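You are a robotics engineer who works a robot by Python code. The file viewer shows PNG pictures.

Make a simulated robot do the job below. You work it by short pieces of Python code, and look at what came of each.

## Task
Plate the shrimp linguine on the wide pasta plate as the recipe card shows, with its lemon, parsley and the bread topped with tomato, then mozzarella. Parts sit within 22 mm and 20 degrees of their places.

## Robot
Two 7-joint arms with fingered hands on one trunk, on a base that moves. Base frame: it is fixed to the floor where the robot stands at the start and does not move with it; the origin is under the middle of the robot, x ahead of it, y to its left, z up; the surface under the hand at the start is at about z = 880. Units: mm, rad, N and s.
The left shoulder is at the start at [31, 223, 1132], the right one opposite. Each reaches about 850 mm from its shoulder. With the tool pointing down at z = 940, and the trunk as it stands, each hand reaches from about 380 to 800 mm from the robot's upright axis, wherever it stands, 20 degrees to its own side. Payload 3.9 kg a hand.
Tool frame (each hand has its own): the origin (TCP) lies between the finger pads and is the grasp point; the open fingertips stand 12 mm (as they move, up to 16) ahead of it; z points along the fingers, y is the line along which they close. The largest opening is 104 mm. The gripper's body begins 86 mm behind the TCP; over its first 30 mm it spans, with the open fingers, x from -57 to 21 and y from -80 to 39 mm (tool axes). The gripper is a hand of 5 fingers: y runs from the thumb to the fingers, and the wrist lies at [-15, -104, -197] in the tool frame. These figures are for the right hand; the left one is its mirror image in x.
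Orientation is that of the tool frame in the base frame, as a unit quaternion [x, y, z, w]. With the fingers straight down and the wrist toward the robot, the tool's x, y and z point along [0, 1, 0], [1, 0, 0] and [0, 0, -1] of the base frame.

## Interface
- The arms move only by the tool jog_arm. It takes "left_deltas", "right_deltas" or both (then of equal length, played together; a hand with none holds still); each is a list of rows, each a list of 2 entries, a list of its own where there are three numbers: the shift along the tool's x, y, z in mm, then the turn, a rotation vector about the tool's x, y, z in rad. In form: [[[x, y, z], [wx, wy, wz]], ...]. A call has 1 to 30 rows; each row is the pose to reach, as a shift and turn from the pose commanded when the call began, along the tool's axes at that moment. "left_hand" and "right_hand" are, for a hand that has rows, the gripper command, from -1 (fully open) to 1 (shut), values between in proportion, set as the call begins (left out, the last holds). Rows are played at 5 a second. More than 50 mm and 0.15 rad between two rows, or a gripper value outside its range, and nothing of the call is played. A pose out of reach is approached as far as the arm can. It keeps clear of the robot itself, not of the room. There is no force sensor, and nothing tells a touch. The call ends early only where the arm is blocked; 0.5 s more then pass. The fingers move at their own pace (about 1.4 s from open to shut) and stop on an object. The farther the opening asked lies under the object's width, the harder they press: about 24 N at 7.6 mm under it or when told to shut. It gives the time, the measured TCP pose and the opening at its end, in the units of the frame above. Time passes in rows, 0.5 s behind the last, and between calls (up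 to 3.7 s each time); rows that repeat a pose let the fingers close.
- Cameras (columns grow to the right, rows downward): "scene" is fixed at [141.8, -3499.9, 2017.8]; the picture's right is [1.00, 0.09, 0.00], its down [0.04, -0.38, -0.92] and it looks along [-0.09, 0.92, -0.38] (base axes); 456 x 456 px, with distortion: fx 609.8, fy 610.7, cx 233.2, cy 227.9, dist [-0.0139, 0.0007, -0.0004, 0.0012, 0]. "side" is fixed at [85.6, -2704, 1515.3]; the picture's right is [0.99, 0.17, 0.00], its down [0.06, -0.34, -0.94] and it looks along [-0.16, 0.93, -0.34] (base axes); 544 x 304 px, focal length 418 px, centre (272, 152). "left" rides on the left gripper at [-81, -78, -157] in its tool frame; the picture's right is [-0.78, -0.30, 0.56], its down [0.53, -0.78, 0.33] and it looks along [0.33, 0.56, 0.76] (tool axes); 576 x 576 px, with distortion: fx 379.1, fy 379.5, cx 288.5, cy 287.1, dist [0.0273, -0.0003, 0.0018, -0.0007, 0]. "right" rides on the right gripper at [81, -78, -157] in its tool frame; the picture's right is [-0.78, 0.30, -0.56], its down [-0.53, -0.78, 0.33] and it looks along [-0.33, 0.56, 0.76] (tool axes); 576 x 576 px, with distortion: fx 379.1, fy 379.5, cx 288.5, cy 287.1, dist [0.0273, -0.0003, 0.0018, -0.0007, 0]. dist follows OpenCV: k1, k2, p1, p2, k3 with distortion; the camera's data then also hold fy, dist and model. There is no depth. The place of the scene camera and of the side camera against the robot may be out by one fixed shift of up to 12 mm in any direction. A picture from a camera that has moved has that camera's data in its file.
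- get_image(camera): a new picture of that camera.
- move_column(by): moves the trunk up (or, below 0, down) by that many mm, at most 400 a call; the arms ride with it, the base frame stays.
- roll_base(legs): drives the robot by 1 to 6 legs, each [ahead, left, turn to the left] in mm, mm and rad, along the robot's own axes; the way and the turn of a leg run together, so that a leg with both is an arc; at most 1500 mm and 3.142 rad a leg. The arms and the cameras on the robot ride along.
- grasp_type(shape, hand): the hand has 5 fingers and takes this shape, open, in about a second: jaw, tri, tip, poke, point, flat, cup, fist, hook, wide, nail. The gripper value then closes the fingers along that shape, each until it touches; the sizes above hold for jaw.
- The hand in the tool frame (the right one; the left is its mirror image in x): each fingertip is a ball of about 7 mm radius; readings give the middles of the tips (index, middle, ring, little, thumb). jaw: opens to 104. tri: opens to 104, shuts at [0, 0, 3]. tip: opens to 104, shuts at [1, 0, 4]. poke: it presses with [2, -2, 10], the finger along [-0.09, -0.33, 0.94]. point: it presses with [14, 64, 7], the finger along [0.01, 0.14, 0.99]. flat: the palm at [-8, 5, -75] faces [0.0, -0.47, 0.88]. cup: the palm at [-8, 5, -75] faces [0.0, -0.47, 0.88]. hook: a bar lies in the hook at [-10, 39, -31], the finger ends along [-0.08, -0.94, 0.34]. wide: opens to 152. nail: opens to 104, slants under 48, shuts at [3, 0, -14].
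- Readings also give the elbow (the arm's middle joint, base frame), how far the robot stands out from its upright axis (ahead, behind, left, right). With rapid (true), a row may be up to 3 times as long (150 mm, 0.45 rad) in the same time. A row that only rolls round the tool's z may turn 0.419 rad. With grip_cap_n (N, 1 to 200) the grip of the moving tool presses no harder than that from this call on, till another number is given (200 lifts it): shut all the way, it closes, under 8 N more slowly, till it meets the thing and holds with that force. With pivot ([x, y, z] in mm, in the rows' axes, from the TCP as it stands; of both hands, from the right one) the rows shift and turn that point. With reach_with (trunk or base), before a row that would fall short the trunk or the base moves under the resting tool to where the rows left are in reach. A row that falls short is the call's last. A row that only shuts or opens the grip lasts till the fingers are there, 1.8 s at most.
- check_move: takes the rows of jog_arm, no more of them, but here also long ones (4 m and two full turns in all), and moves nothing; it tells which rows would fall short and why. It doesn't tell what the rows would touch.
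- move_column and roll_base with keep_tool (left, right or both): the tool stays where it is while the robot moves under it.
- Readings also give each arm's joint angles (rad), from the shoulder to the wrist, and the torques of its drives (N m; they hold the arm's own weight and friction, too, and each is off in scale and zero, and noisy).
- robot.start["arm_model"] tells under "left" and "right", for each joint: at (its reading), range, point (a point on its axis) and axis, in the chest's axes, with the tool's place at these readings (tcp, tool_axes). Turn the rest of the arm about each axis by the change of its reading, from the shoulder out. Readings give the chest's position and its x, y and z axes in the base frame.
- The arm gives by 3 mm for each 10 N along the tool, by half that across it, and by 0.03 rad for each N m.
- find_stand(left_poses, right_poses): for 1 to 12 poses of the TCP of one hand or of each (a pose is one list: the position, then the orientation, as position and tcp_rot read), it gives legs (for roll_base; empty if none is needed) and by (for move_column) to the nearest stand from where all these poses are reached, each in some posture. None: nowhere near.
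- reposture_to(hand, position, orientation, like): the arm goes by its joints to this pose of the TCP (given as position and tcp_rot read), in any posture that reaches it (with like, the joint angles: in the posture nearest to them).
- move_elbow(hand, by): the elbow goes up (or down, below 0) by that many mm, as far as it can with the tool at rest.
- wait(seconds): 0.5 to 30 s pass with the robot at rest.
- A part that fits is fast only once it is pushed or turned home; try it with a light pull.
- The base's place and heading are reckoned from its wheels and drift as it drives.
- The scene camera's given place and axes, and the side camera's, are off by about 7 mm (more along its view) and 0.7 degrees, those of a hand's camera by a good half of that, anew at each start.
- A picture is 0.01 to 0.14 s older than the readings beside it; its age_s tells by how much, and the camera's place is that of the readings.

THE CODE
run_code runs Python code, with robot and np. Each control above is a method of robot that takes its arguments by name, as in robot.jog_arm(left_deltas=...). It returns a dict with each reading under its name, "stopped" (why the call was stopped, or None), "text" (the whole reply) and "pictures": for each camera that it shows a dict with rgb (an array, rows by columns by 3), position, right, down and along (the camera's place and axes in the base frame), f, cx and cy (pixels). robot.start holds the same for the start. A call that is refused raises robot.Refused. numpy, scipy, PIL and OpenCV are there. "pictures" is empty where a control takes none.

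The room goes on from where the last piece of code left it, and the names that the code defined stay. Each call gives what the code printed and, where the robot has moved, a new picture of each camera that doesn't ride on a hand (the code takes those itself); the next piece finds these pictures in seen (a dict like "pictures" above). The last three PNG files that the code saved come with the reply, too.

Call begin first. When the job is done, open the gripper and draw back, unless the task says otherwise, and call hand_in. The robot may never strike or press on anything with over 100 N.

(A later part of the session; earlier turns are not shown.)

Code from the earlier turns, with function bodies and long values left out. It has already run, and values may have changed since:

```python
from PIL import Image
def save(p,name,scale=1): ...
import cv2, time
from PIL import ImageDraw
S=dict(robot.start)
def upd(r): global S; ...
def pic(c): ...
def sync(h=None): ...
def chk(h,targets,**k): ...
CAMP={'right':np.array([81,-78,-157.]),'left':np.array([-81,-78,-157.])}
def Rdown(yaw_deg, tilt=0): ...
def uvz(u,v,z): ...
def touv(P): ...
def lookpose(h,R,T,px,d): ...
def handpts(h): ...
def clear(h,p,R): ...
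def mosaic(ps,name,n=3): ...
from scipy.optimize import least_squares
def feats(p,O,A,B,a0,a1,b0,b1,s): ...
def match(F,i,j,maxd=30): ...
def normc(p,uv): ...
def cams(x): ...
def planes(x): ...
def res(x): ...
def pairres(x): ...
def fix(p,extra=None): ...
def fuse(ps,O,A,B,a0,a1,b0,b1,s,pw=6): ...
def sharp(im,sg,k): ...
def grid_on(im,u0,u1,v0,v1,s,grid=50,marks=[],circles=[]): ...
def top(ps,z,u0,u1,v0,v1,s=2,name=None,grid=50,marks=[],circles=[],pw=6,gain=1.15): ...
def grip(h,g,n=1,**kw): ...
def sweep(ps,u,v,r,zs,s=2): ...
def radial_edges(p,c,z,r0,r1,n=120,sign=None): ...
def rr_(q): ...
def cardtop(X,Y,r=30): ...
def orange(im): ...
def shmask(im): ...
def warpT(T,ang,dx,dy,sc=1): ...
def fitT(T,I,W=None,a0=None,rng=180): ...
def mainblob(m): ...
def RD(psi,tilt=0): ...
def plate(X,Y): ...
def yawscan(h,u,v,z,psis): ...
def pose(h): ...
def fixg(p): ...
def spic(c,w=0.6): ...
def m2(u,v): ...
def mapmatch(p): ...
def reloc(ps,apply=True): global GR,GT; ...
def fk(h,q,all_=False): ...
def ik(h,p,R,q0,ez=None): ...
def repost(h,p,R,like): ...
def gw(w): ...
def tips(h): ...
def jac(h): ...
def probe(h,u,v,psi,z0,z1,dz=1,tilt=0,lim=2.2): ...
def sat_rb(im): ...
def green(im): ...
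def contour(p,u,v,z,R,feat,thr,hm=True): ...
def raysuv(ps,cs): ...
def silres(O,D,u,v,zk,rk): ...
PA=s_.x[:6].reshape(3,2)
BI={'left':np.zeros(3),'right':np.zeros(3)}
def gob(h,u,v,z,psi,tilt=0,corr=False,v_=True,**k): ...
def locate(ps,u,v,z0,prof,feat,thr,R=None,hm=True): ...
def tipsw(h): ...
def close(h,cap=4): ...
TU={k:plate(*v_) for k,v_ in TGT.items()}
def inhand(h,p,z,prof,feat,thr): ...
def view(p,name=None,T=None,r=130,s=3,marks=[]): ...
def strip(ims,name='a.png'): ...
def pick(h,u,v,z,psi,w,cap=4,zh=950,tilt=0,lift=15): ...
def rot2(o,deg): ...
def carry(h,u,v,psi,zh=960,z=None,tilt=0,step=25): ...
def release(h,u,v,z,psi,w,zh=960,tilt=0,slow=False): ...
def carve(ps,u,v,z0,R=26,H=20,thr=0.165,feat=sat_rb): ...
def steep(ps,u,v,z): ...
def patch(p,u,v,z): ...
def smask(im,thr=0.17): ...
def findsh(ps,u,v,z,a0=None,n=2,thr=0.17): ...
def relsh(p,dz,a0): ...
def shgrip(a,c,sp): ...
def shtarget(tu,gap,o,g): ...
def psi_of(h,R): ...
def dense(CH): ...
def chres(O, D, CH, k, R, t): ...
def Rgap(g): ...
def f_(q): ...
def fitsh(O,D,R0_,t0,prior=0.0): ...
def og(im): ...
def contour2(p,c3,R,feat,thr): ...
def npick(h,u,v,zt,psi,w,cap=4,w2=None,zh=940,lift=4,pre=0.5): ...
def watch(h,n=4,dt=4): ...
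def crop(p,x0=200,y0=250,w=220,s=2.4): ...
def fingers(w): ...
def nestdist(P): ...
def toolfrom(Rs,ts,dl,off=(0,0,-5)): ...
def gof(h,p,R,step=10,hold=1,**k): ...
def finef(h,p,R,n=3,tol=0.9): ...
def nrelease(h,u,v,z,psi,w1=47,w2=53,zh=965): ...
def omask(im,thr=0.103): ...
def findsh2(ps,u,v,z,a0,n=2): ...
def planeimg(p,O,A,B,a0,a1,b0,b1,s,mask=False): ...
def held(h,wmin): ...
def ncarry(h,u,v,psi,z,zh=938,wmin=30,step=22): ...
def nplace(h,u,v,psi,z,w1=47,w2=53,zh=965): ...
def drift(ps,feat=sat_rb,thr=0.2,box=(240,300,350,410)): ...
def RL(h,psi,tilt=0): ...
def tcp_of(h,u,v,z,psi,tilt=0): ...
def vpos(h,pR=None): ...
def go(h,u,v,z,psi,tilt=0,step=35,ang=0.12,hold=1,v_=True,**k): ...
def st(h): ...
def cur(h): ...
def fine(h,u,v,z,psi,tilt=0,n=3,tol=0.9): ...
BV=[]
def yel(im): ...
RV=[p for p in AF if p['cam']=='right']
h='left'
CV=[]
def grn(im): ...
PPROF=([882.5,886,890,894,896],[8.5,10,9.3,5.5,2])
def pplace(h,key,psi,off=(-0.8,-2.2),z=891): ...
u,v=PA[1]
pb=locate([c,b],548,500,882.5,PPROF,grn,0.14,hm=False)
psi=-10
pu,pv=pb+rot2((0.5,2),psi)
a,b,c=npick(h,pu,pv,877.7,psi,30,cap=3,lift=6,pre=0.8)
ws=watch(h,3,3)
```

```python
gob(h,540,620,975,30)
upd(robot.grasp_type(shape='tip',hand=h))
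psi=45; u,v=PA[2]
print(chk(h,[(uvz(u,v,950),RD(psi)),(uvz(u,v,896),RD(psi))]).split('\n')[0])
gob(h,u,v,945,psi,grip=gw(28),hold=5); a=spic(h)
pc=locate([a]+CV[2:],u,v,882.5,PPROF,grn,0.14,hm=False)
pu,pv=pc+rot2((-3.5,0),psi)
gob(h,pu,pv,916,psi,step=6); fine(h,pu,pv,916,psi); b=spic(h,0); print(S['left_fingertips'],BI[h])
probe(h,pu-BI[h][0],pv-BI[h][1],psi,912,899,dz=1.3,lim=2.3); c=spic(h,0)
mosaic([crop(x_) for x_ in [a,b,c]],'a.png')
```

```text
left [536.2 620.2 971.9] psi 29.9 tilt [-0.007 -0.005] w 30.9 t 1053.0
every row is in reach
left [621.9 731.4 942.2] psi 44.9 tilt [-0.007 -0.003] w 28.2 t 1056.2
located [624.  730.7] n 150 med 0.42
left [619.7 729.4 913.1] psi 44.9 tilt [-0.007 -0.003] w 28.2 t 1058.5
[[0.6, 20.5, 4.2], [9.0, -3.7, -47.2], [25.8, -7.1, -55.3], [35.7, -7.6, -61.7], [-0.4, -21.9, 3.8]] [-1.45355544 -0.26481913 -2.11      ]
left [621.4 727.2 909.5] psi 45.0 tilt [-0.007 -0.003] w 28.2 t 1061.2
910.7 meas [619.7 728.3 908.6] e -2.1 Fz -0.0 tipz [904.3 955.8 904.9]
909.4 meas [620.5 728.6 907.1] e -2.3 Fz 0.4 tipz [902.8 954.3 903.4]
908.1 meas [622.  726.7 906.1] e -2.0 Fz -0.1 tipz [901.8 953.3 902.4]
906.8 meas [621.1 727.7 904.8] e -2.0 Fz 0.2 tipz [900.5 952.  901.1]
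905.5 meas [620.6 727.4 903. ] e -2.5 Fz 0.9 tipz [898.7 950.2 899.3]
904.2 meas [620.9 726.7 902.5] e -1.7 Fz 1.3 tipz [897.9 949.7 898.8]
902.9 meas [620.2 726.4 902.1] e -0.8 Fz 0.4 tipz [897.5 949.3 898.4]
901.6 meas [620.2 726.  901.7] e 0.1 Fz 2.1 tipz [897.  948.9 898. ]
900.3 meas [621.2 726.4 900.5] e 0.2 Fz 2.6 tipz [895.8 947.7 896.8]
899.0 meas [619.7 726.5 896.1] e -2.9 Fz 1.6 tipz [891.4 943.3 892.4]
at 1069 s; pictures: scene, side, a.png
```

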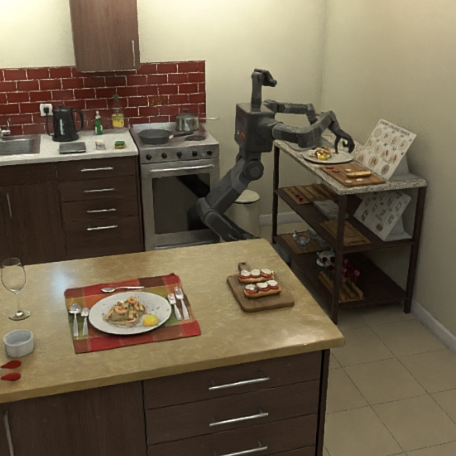

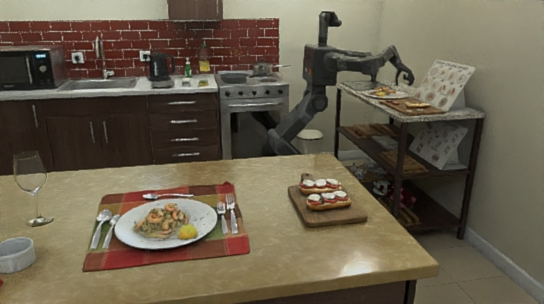

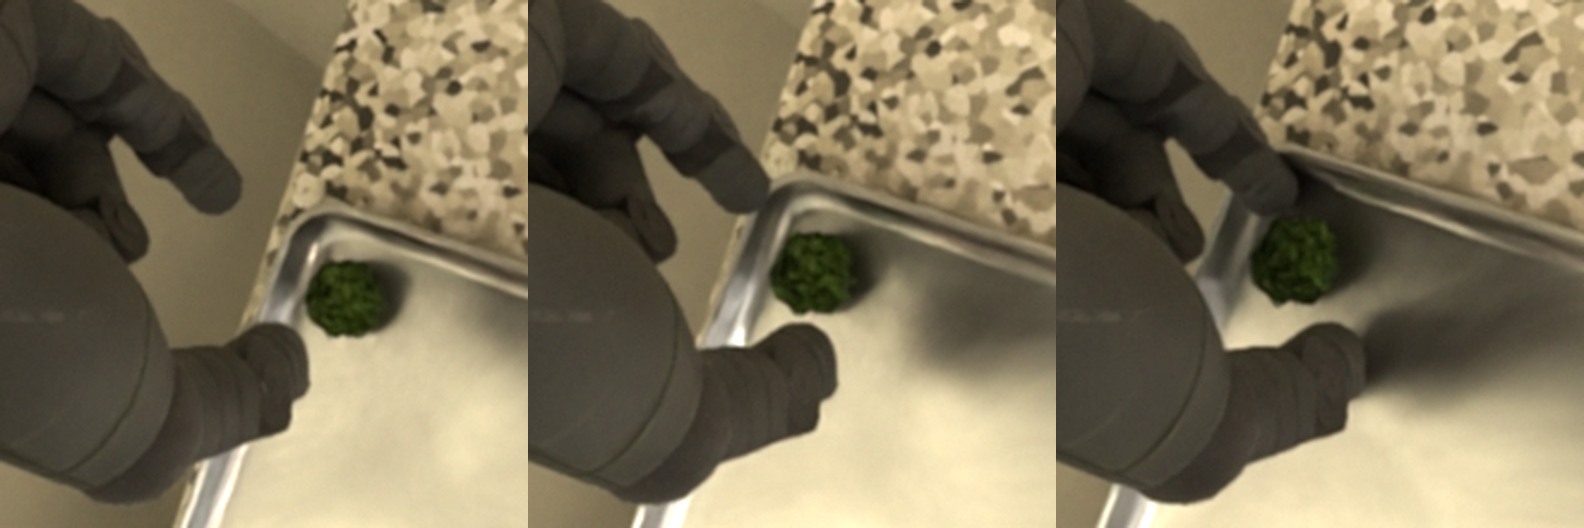

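```python
gob(h,pu-3,pv-3,898,psi,step=1.5,hold=1)
close(h,2); a=spic(h,0)
gob(h,600,705,898,psi,step=5); gob(h,560,660,898,psi,step=8); b=spic(h,0)
grip(h,gw(32),3)
gob(h,560,660,915,psi,step=4); gob(h,560,660,955,10,step=10); c=spic(h)
pb=locate([c],560,660,882.5,PPROF,grn,0.14,hm=False)
mosaic([crop(a),crop(b),view(c,None,uvz(560,660,888),r=110,s=2.4)],'b.png')
upd(robot.grasp_type(shape='nail',hand=h))
psi=10
pu,pv=pb+rot2((0.5,2),psi)
a,b,c=npick(h,pu,pv,877.7,psi,30,cap=3,lift=6,pre=0.8)
ws=watch(h,3,3)
mosaic([crop(x_) for x_ in [a,b,c]+ws],'a.png')
```

```text
left [616.6 725.3 897.3] psi 45.0 tilt [-0.007 -0.003] w 28.8 t 1070.5
w 18.0 1071.6
w 18.1 1071.8
[[0.1, 15.3, 3.9], [8.1, -4.3, -50.1], [25.0, -6.8, -58.7], [36.9, -8.4, -64.1], [-0.3, -18.6, 3.2]]
left [599.8 704.2 900.1] psi 45.0 tilt [-0.007 -0.003] w 18.1 t 1073.4
left [559.9 660.2 898.6] psi 45.0 tilt [-0.007 -0.003] w 18.1 t 1075.4
left [559.2 659.7 914.8] psi 44.9 tilt [-0.007 -0.003] w 30.1 t 1078.4
left [558.8 659.2 954.3] psi 10.3 tilt [-0.004  0.002] w 30.0 t 1080.8
located [557.6 660.1] n 67 med 0.29
left [557.6 661.4 879.3] psi 10.4 tilt [-0.004  0.002] w 30.8 t 1088.8
left [559.2 662.3 877.1] psi 10.4 tilt [-0.002 -0.001] w 30.8 t 1090.5
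w 18.1 1091.9
w 18.1 1092.2
[[-3.2, 14.8, -13.9], [8.9, -4.6, -53.0], [25.0, -6.1, -60.3], [35.9, -6.6, -66.1], [-2.5, -18.5, -14.2]]
left [558.8 662.1 877.4] psi 10.5 tilt [0. 0.] w 18.1 t 1092.2
left [558.  661.5 883. ] psi 10.5 tilt [0.    0.003] w 17.8 t 1093.3
1096.9 18.6 [-3.6, 15.2, -13.7] [-2.5, -18.5, -14.2]
1099.9 17.9 [-2.8, 16.0, -12.8] [-4.2, -17.6, -15.2]
1102.9 18.7 [-3.0, 14.4, -13.6] [-3.2, -18.7, -14.9]
at 1103 s; pictures: scene, side, b.png, a.png
```

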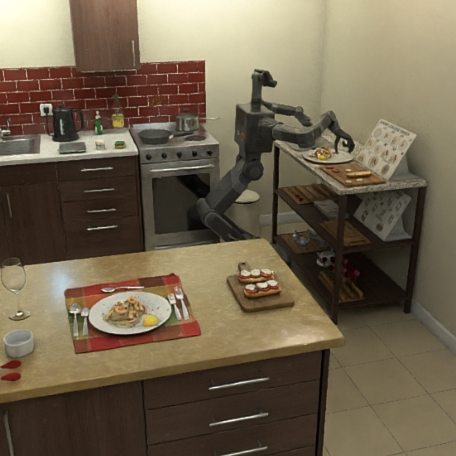

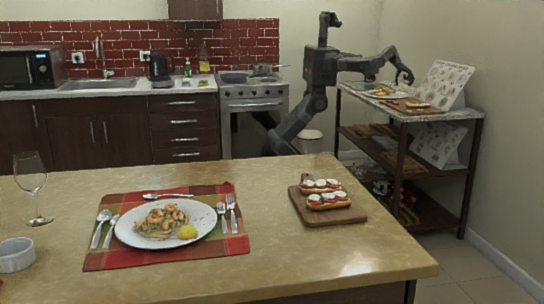

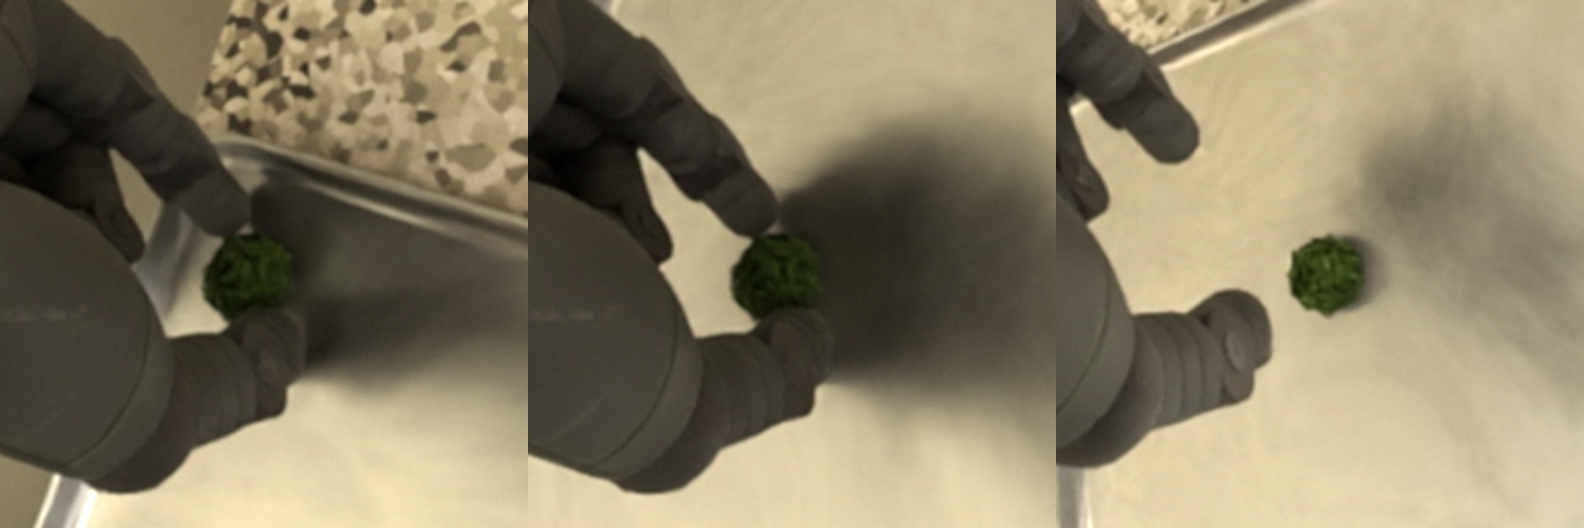

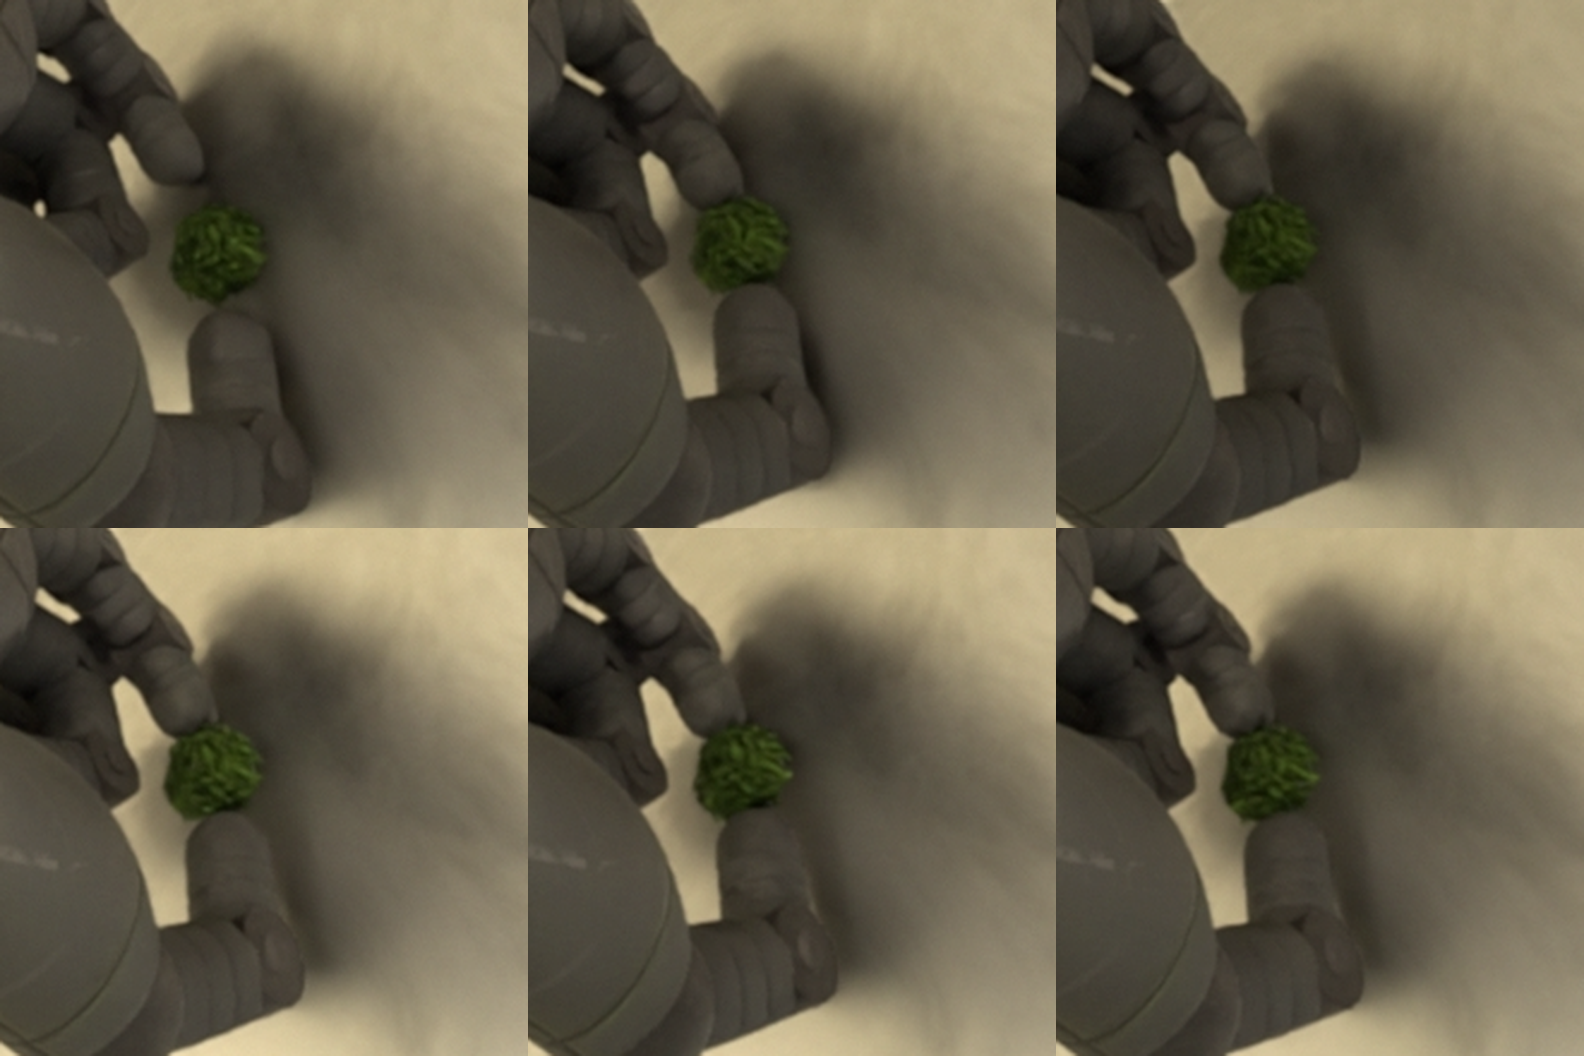

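```python
gob(h,420,480,881,30,step=20,ang=0.08); held(h,14); a=spic(h,0)
gob(h,420,480,878,30,step=1.3,hold=2); grip(h,gw(31),3); b=spic(h,0)
gob(h,420,480,900,30,step=4); gob(h,420,480,950,30,step=10); c=spic(h)
pb=locate([c,b],420,480,882.5,PPROF,grn,0.14,hm=False)
mosaic([crop(a),crop(b),view(c,None,uvz(420,480,888),r=110,s=2.4)],'b.png')
psi=35
pu,pv=pb+rot2((0.5,2.2),psi)
a,b,c=npick(h,pu,pv,877.7,psi,30,cap=3,lift=6,pre=0.6)
ws=watch(h,3,3)
mosaic([crop(x_) for x_ in [a,b,c]+ws],'a.png')
```

```text
left [421.6 478.8 883. ] psi 30.3 tilt [ 0.006 -0.002] w 17.9 t 1105.9
left [420.5 477.3 880.9] psi 30.3 tilt [ 0.003 -0.003] w 18.1 t 1107.0
left [420.4 479.3 900.3] psi 30.2 tilt [ 0.    -0.003] w 30.6 t 1110.3
left [420.9 479.4 951.6] psi 30.2 tilt [ 0.    -0.003] w 30.6 t 1112.1
located [422.7 477.3] n 138 med 0.41
left [423.  477.5 878.9] psi 35.2 tilt [ 0.    -0.003] w 29.8 t 1119.0
left [422.3 479.6 877.4] psi 35.2 tilt [ 0.    -0.003] w 29.8 t 1121.1
w 16.7 1122.5
w 16.3 1122.8
[[-2.8, 15.1, -13.5], [9.1, -2.8, -52.5], [23.9, -6.3, -61.5], [35.7, -6.7, -66.4], [-2.2, -17.5, -14.5]]
left [422.2 479.4 877.9] psi 35.2 tilt [ 0.    -0.003] w 16.3 t 1122.8
left [422.  480.9 883.8] psi 35.2 tilt [ 0.    -0.003] w 16.1 t 1123.9
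1127.5 16.1 [-2.8, 15.1, -13.5] [-1.6, -17.2, -14.3]
1130.5 16.1 [-2.8, 15.1, -13.5] [-1.6, -17.2, -14.3]
1133.5 17.6 [-2.8, 15.1, -13.5] [-2.6, -18.8, -15.4]
at 1134 s; pictures: scene, side, b.png, a.png
```

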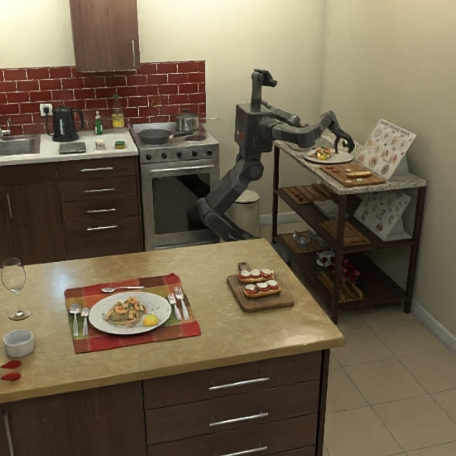

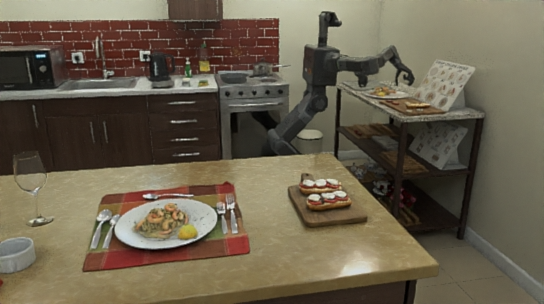

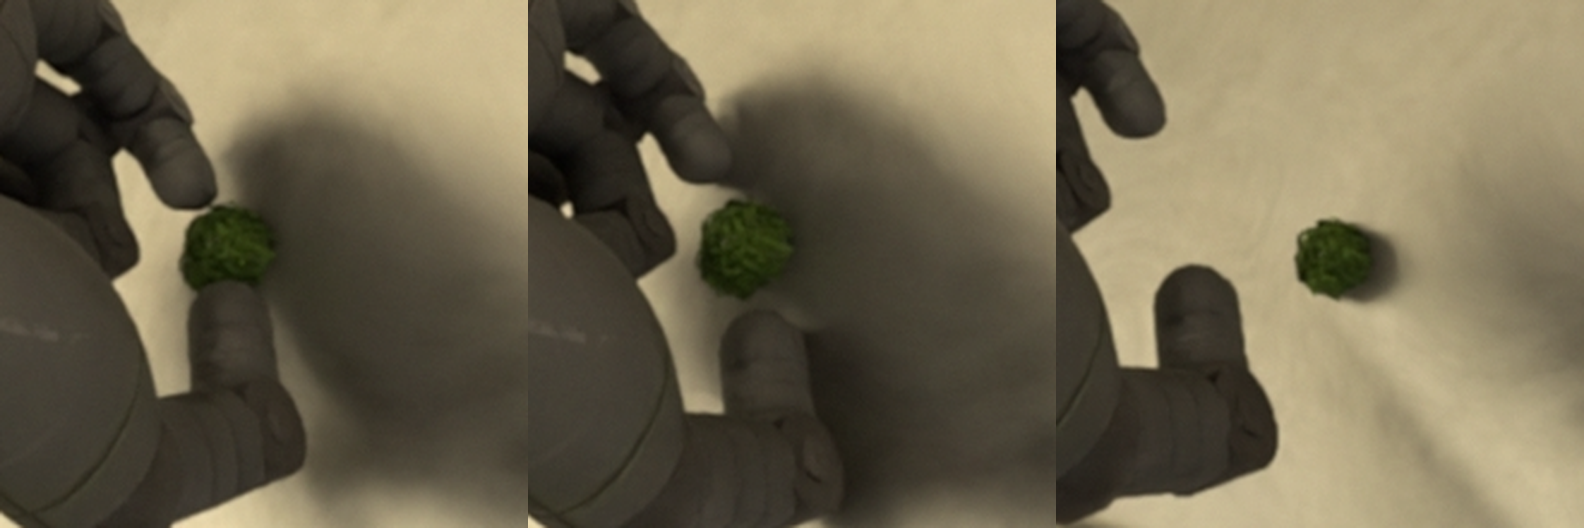

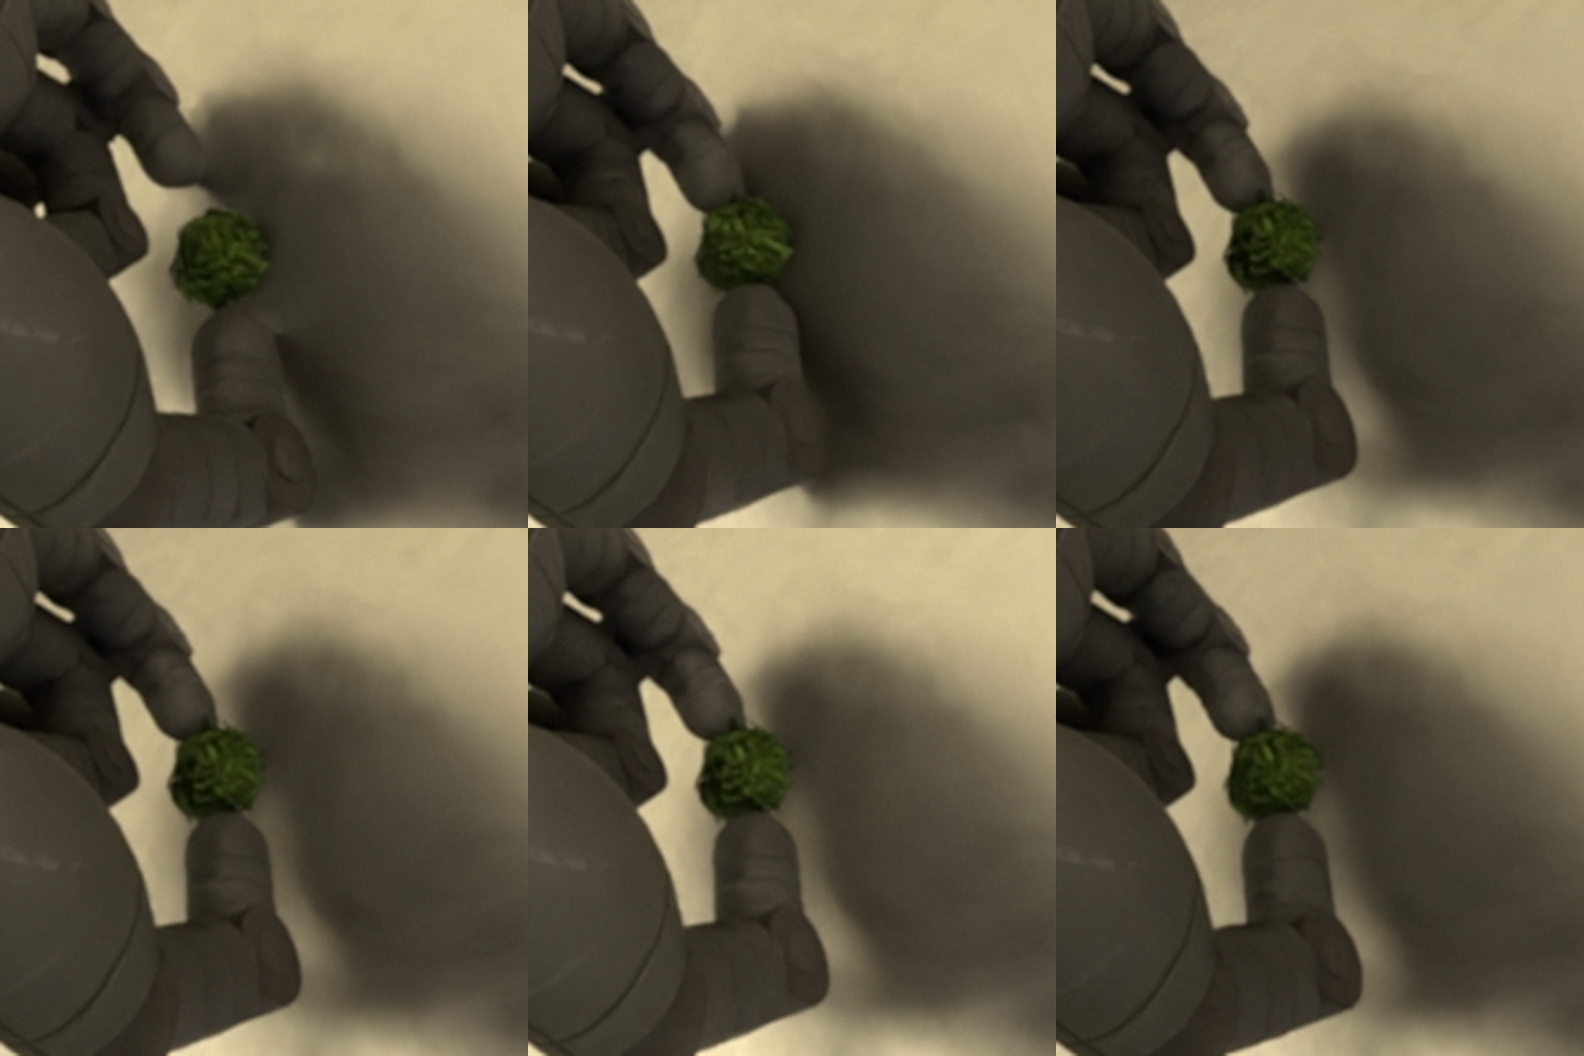

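```python
gob(h,pu,pv,878,psi,step=1.3,hold=2); grip(h,gw(31),3)
gob(h,pu,pv,880.5,psi,step=1.3,hold=1)
pu,pv=np.array([pu,pv])+rot2((0,-2.3),psi)
gob(h,pu,pv,880,psi,step=1.3,hold=2); fine(h,pu,pv,880,psi,n=1); a=spic(h,0)
gob(h,pu,pv,876.8,psi,step=1.3,hold=2); close(h,3); st(h); b=spic(h,0)
gob(h,pu,pv,884,psi,step=2); c=spic(h)
ws=watch(h,3,3)
mosaic([crop(x_) for x_ in [a,b,c]+ws],'a.png')
```

```text
left [421.1 480.3 878. ] psi 35.2 tilt [ 0.    -0.003] w 17.6 t 1135.0
left [422.5 480.3 879.8] psi 35.2 tilt [ 0.    -0.003] w 31.9 t 1137.3
left [422.8 478.4 880.6] psi 35.2 tilt [ 0.    -0.003] w 31.9 t 1138.2
left [423.7 477.8 877.5] psi 35.2 tilt [ 0.    -0.003] w 31.9 t 1140.5
w 20.0 1141.9
w 18.6 1142.2
[[-4.0, 14.6, -14.1], [9.6, -4.7, -52.1], [25.1, -5.8, -59.9], [36.9, -6.5, -66.2], [-2.1, -19.4, -15.0]]
left [423.3 477.8 877.4] psi 35.2 tilt [ 0.    -0.003] w 18.6 t 1142.2
left [422.8 477.4 882.4] psi 35.2 tilt [ 0.    -0.003] w 18.6 t 1143.3
1146.9 18.5 [-4.0, 14.6, -14.1] [-2.1, -19.4, -15.0]
1149.9 18.5 [-4.0, 14.6, -14.1] [-2.1, -19.4, -15.0]
1152.9 18.5 [-4.0, 14.6, -14.1] [-2.1, -19.4, -15.0]
at 1153 s; pictures: scene, side, a.png
```

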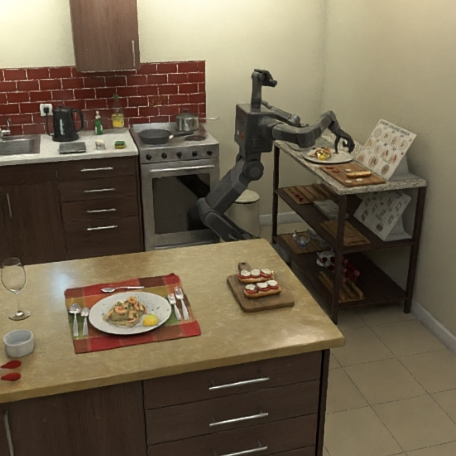

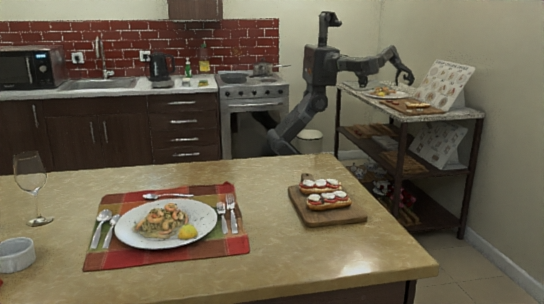

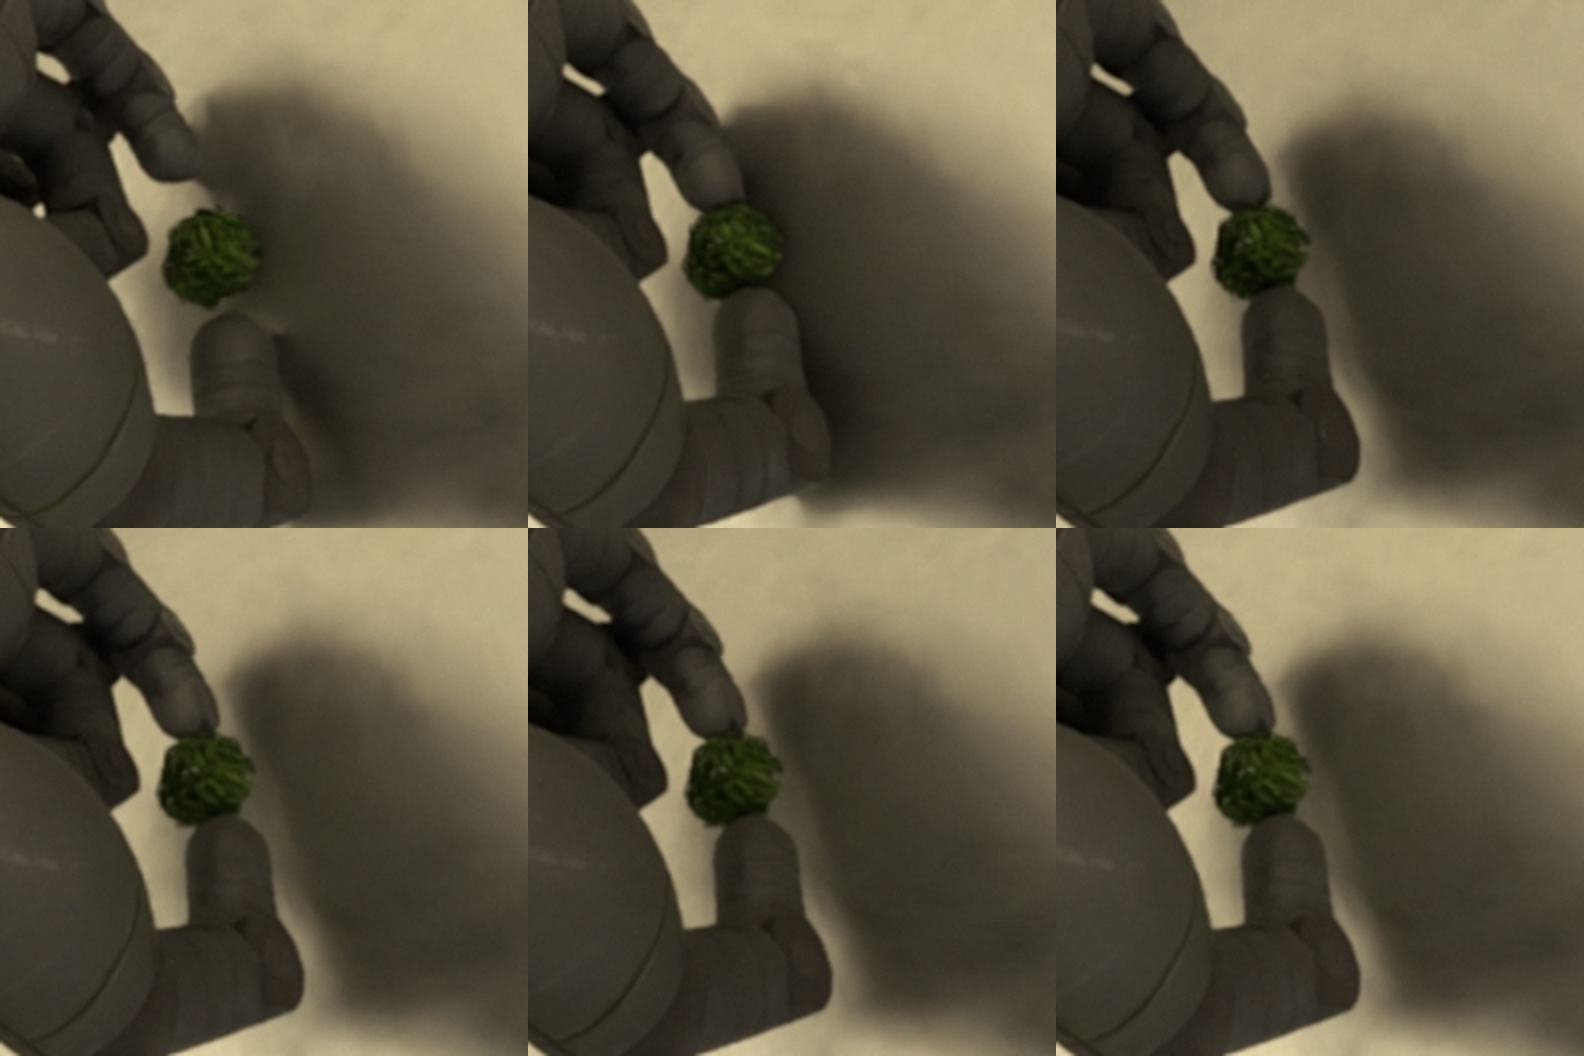

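```python
pplace(h,'p3',40,off=(-1.5,-1.8))
gob(h,460,400,990,10,25); p=spic(h)
for k in ('p1','p2','p3'): print(k,locate([p],*TU[k],895.5,PPROF,grn,0.14)-TU[k])
_=top(p,899,340,620,170,400,3.5,'b.png',marks=[TU[k] for k in ['p1','p2','p3']])
gob(h,450,560,1030,10)
```

```text
left [393.3 322.4 897.6] psi 39.8 tilt [-0.001 -0.004] w 18.3 t 1158.8
left [391.4 321.8 891.9] psi 39.8 tilt [-0.001 -0.004] w 18.3 t 1160.2
left [391.4 321.9 892.1] psi 39.8 tilt [-0.001 -0.004] w 31.8 t 1162.3
located [393.1 323.2] n 66 med 0.34
[0.63055692 3.57824616]
left [459.4 401.3 990.5] psi 10.2 tilt [-0.417 -0.081] w 31.3 t 1168.1
located [515.5 351.9] n 61 med 0.48
p1 [0.80211522 0.56766269]
located [447.5 349.8] n 64 med 0.4
p2 [-2.72541887  0.63537356]
located [391.3 321. ] n 60 med 0.23
p3 [-1.16351151  1.42618098]
left [ 449.2  560.1 1029.7] psi 10.3 tilt [ 0.001 -0.002] w 31.3 t 1170.9
at 1171 s; pictures: scene, side, a.png, b.png
```

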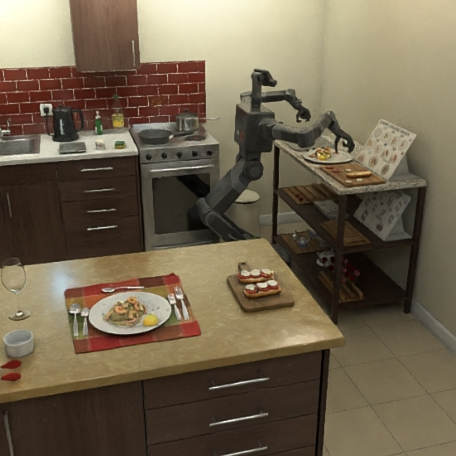

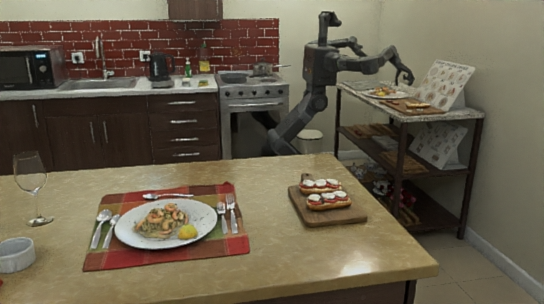

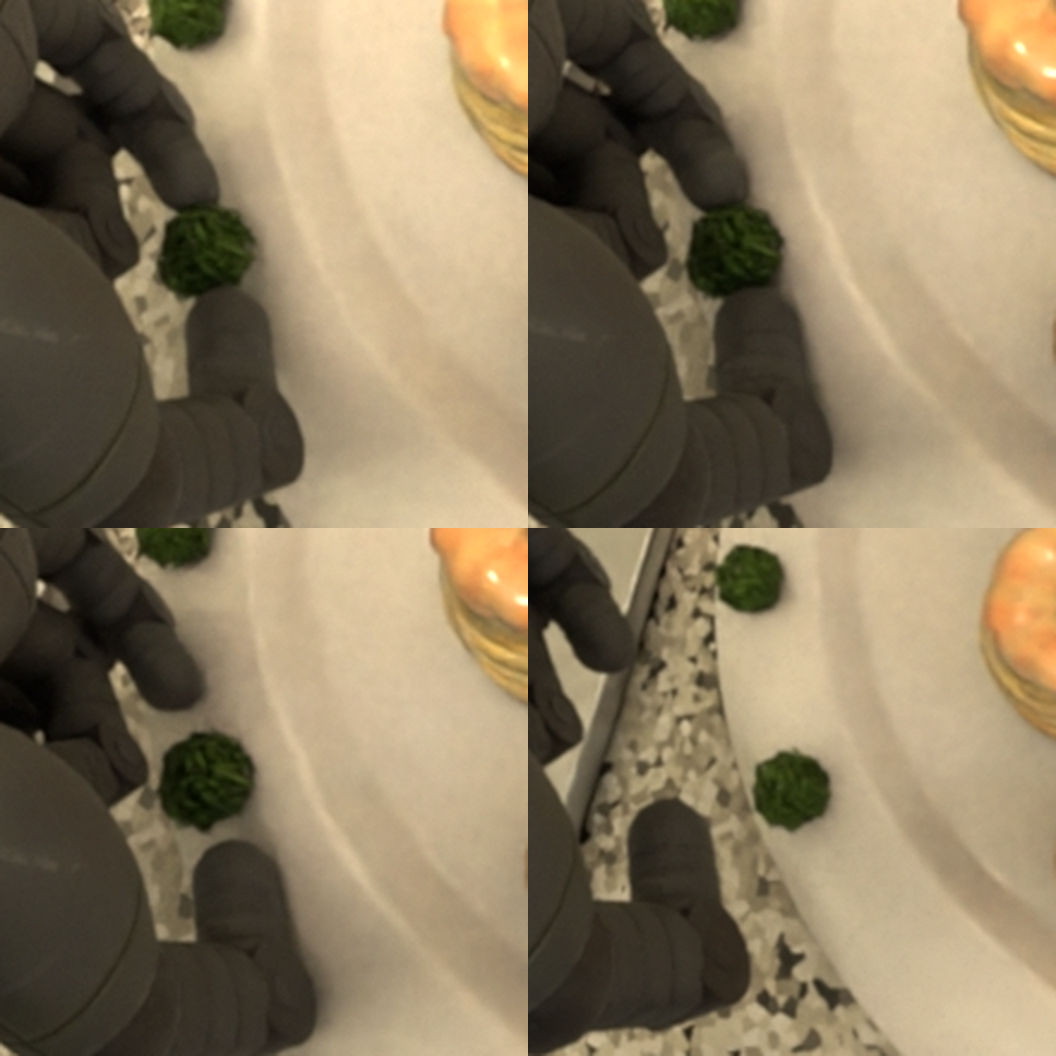

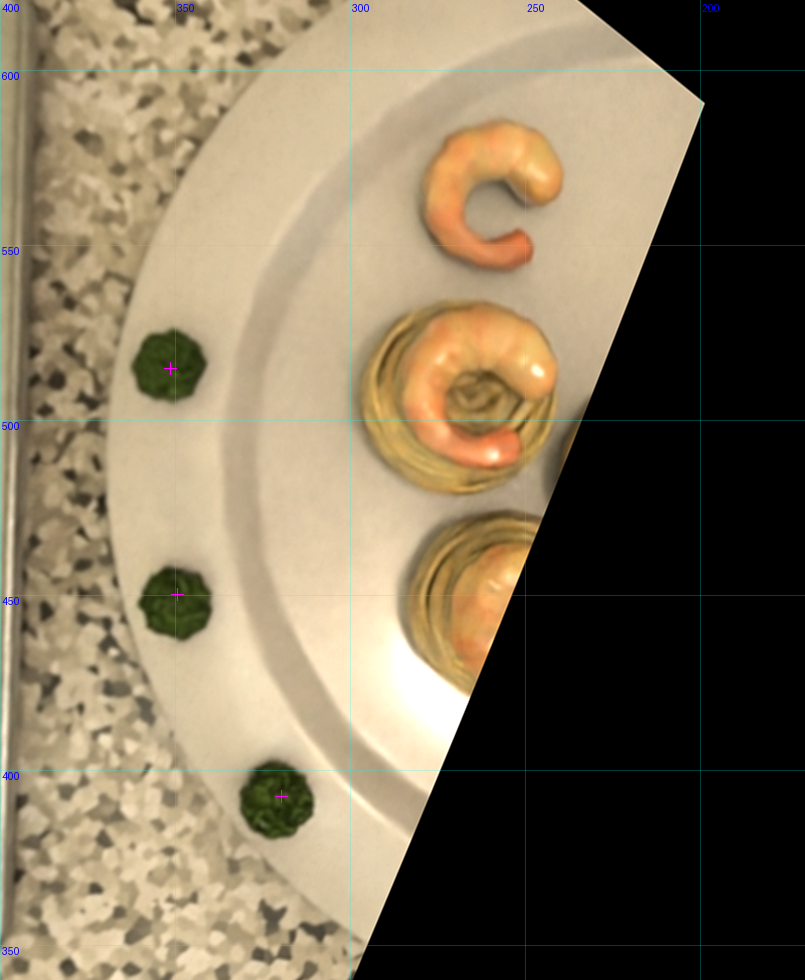

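```python
gob('right',430,60,1020,0,grip=gw(66))
T=pose('right')[0]+np.array([0,0,25])
for ps_,tl in[(-115,-35),(-105,-30)]:
    p,R=lookpose('left',RD(ps_,tl),T,(430,200),400); print(touv(p).round(),chk('left',[(uvz(450,500,1040),RD(-50)),(p,R)]).split('\n')[0])
```

```text
right [ 432.    58.7 1019.5] psi 0.0 tilt [-0.007  0.003] w 65.8 t 1173.6
[ 624.  211. 1097.] left hand would fall short: row 2 (row 2: the arm is stretched; short by 82.0 mm and 0.297 rad; no clear posture reaches the last pose from here; it does with the base 200.0 mm ahead and 0.0 to the left; with reach_with the robot looks for a place from which the rows are in reach)
[ 593.  237. 1116.] left hand would fall short: row 2 (row 2: the arm is stretched; short by 23.0 mm and 0.087 rad; no clear posture reaches the last pose from here; it does with the base 100.0 mm ahead and 0.0 to the left; it does with the tool turned by [0.401, -0.279, 0.192] rad about the base axes; with reach_with the robot looks for a place from which the rows are in reach)
at 1174 s; pictures: scene, side
```

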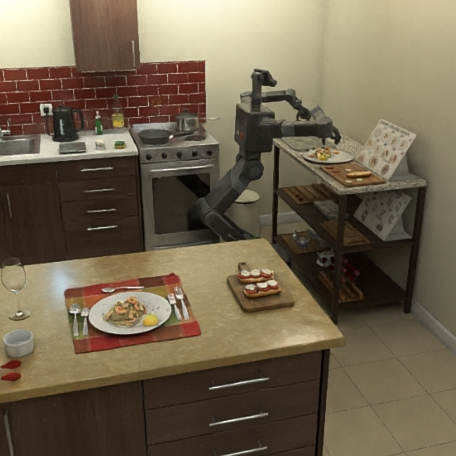

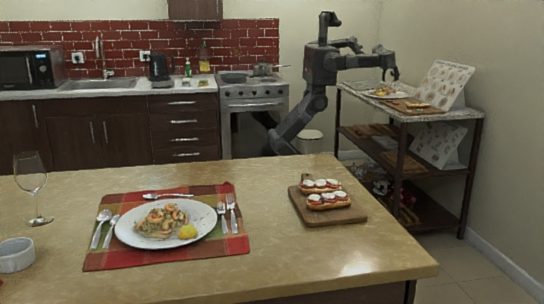

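```python
pL,RL_=uvz(440,330,1060),RD(-75,-30)
cam=pL+RL_@CAMP['left']; print(touv(cam).round(), chk('left',[(uvz(450,500,1040),RD(-40)),(pL,RL_)]).split('\n')[0])
gob('left',450,500,1040,-40); gob('left',440,330,1060,-75,-30)
gob('right',430,110,1030,5)
def sidev(p,name=None,s=5,x0=0):
    tp,tR=pose('right')
    im=planeimg(p,tp+tR[:,0]*x0,tR[:,1],-tR[:,2],-90,80,-20,110,s)
    I=Image.fromarray(cv2.convertScaleAbs(im,alpha=1.5)); d=ImageDraw.Draw(I,'RGBA')
    for y in range(-90,81,10): d.line([((y+90)*s,0),((y+90)*s,130*s)],fill=(0,255,255,70)); d.text(((y+90)*s+2,2),str(y),fill=(255,0,0))
    for z in range(-20,111,10): d.line([(0,(110-z)*s),(170*s,(110-z)*s)],fill=(0,255,255,70)); d.text((2,(110-z)*s),str(-z),fill=(255,0,0))
    return np.array(I)
p=spic('left'); i1=sidev(p); save(p,'b.png',1.2)
tp,tR=pose('right'); print('camera in right tool frame',(tR.T@(p['position']-tp)).round())
upd(robot.grasp_type(shape='nail',hand='right')); grip('right',gw(50),3)
p=spic('left'); i2=sidev(p)
strip([i1,i2])
```

```text
[ 324.  451. 1158.] every row is in reach
left [ 449.8  501.1 1039.7] psi -39.9 tilt [-0.007 -0.006] w 31.3 t 1176.2
left [ 440.4  330.7 1059.4] psi -74.5 tilt [ 0.13  -0.491] w 31.3 t 1178.1
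right [ 429.7  109.  1030.2] psi 5.2 tilt [-0.006 -0.002] w 65.8 t 1179.7
camera in right tool frame [ 354.  -80. -129.]
at 1184 s; pictures: scene, side, b.png, a.png
```

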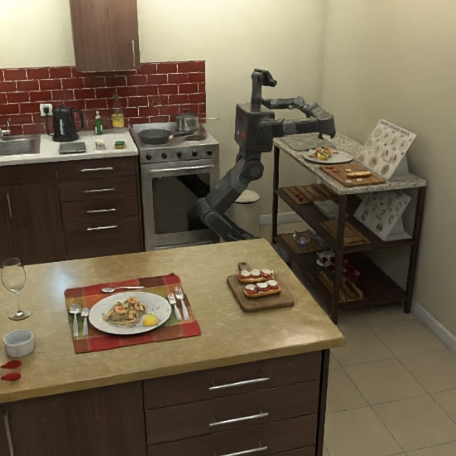

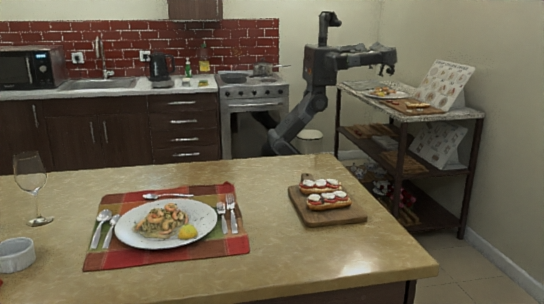

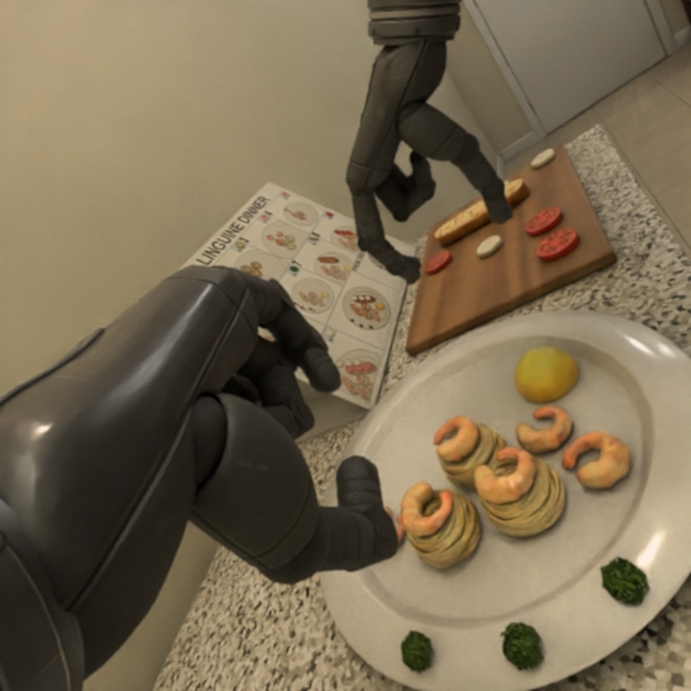

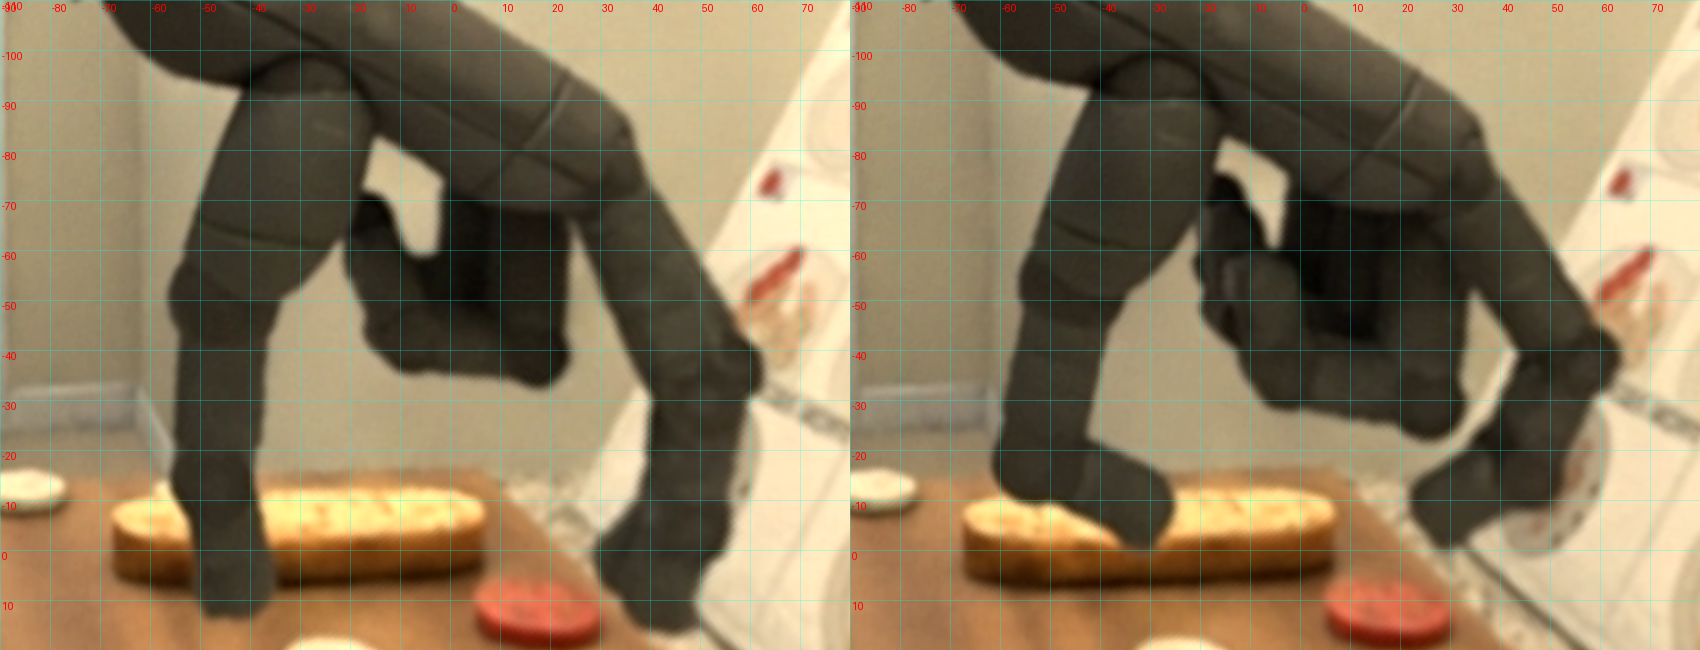

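```python
gob('left',450,560,1040,-10)
h='right'
gob(h,450,-150,1010,-15)
upd(robot.grasp_type(shape='tri',hand=h)); grip(h,gw(64),2)
gob(h,480,-300,1000,-20,28); p=spic(h); BV.append(p)
def bright(im):
    f=im.astype(np.float32); return f[...,1]
ims=[]
for q in (BV[5],p):
    im=top(q,917,390,590,-300,-190,4,grid=0,gain=1); g_=cv2.GaussianBlur(im[...,1].astype(np.float32),(0,0),3)
    thr=0.5*(np.median(g_[300:500,170:270])+np.median(g_[:,400:])); m_=mainblob((g_>thr).astype(np.float32))
    cs,_=cv2.findContours((m_>0.5).astype(np.uint8),cv2.RETR_EXTERNAL,cv2.CHAIN_APPROX_NONE); cn=max(cs,key=len); M=cv2.moments(cn)
    rect=cv2.minAreaRect(cn); print('centre',590-M['m01']/M['m00']/4,-190-M['m10']/M['m00']/4,'axis',-np.degrees(0.5*np.arctan2(2*M['mu11'],M['mu20']-M['mu02']))%180,np.array(rect[1])/4)
    cv2.drawContours(im,[cn],-1,(0,0,255),1); ims.append(grid_on(im,390,590,-300,-190,4))
strip(ims)
def red(im):
    f=im.astype(np.float32); return (f[...,0]-f[...,1])/(f.sum(2)+30)
def white(im):
    f=im.astype(np.float32); return f[...,2]/(f[...,0]+20)
ALLR=RV+BV
TO=[];MO=[]
for u,v in [(388,-48),(396,-121),(558,-174)]:
    O,D=raysuv(ALLR,[contour(q,u,v,900,31,red,0.235) for q in ALLR])
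    s_=least_squares(lambda q:silres(O,D,q[0],q[1],[896,904],[q[2],q[2]]),[u,v,22],loss='cauchy',f_scale=0.5); print('tom',s_.x.round(1),np.median(abs(s_.fun)).round(2)); TO.append(s_.x[:2])
for u,v in [(471,-135),(455,-319),(380,-331)]:
    O,D=raysuv(ALLR,[contour(q,u,v,900,27,white,0.55) for q in ALLR])
    s_=least_squares(lambda q:silres(O,D,q[0],q[1],[897,903],[q[2],q[2]]),[u,v,18],loss='cauchy',f_scale=0.7); print('moz',s_.x.round(1),np.median(abs(s_.fun)).round(2)); MO.append(s_.x[:2])
```

```text
left [ 451.1  561.4 1040.1] psi -9.5 tilt [ 0.002 -0.008] w 31.3 t 1186.5
right [ 449.1 -149.5 1009.1] psi -14.6 tilt [-0.003  0.001] w 52.2 t 1189.5
right [ 480.3 -298.6 1000.2] psi -20.0 tilt [-0.44  0.16] w 64.1 t 1193.5
centre 482.4442518202202 -245.27036725619126 axis 90.69296144061666 [149.33892822  51.53238678]
centre 483.31231718067295 -245.6365563733109 axis 90.89681770737336 [149.33987427  51.31996536]
tom [387.7 -48.4  21.7] 0.61
tom [ 395.8 -120.6   22.2] 0.48
tom [ 555.2 -174.    22.1] 0.41
moz [ 469.5 -135.3   17.2] 0.68
moz [ 454.4 -318.8   17.2] 0.69
moz [ 378.9 -331.4   17.5] 0.8
at 1194 s; pictures: scene, side, a.png
```

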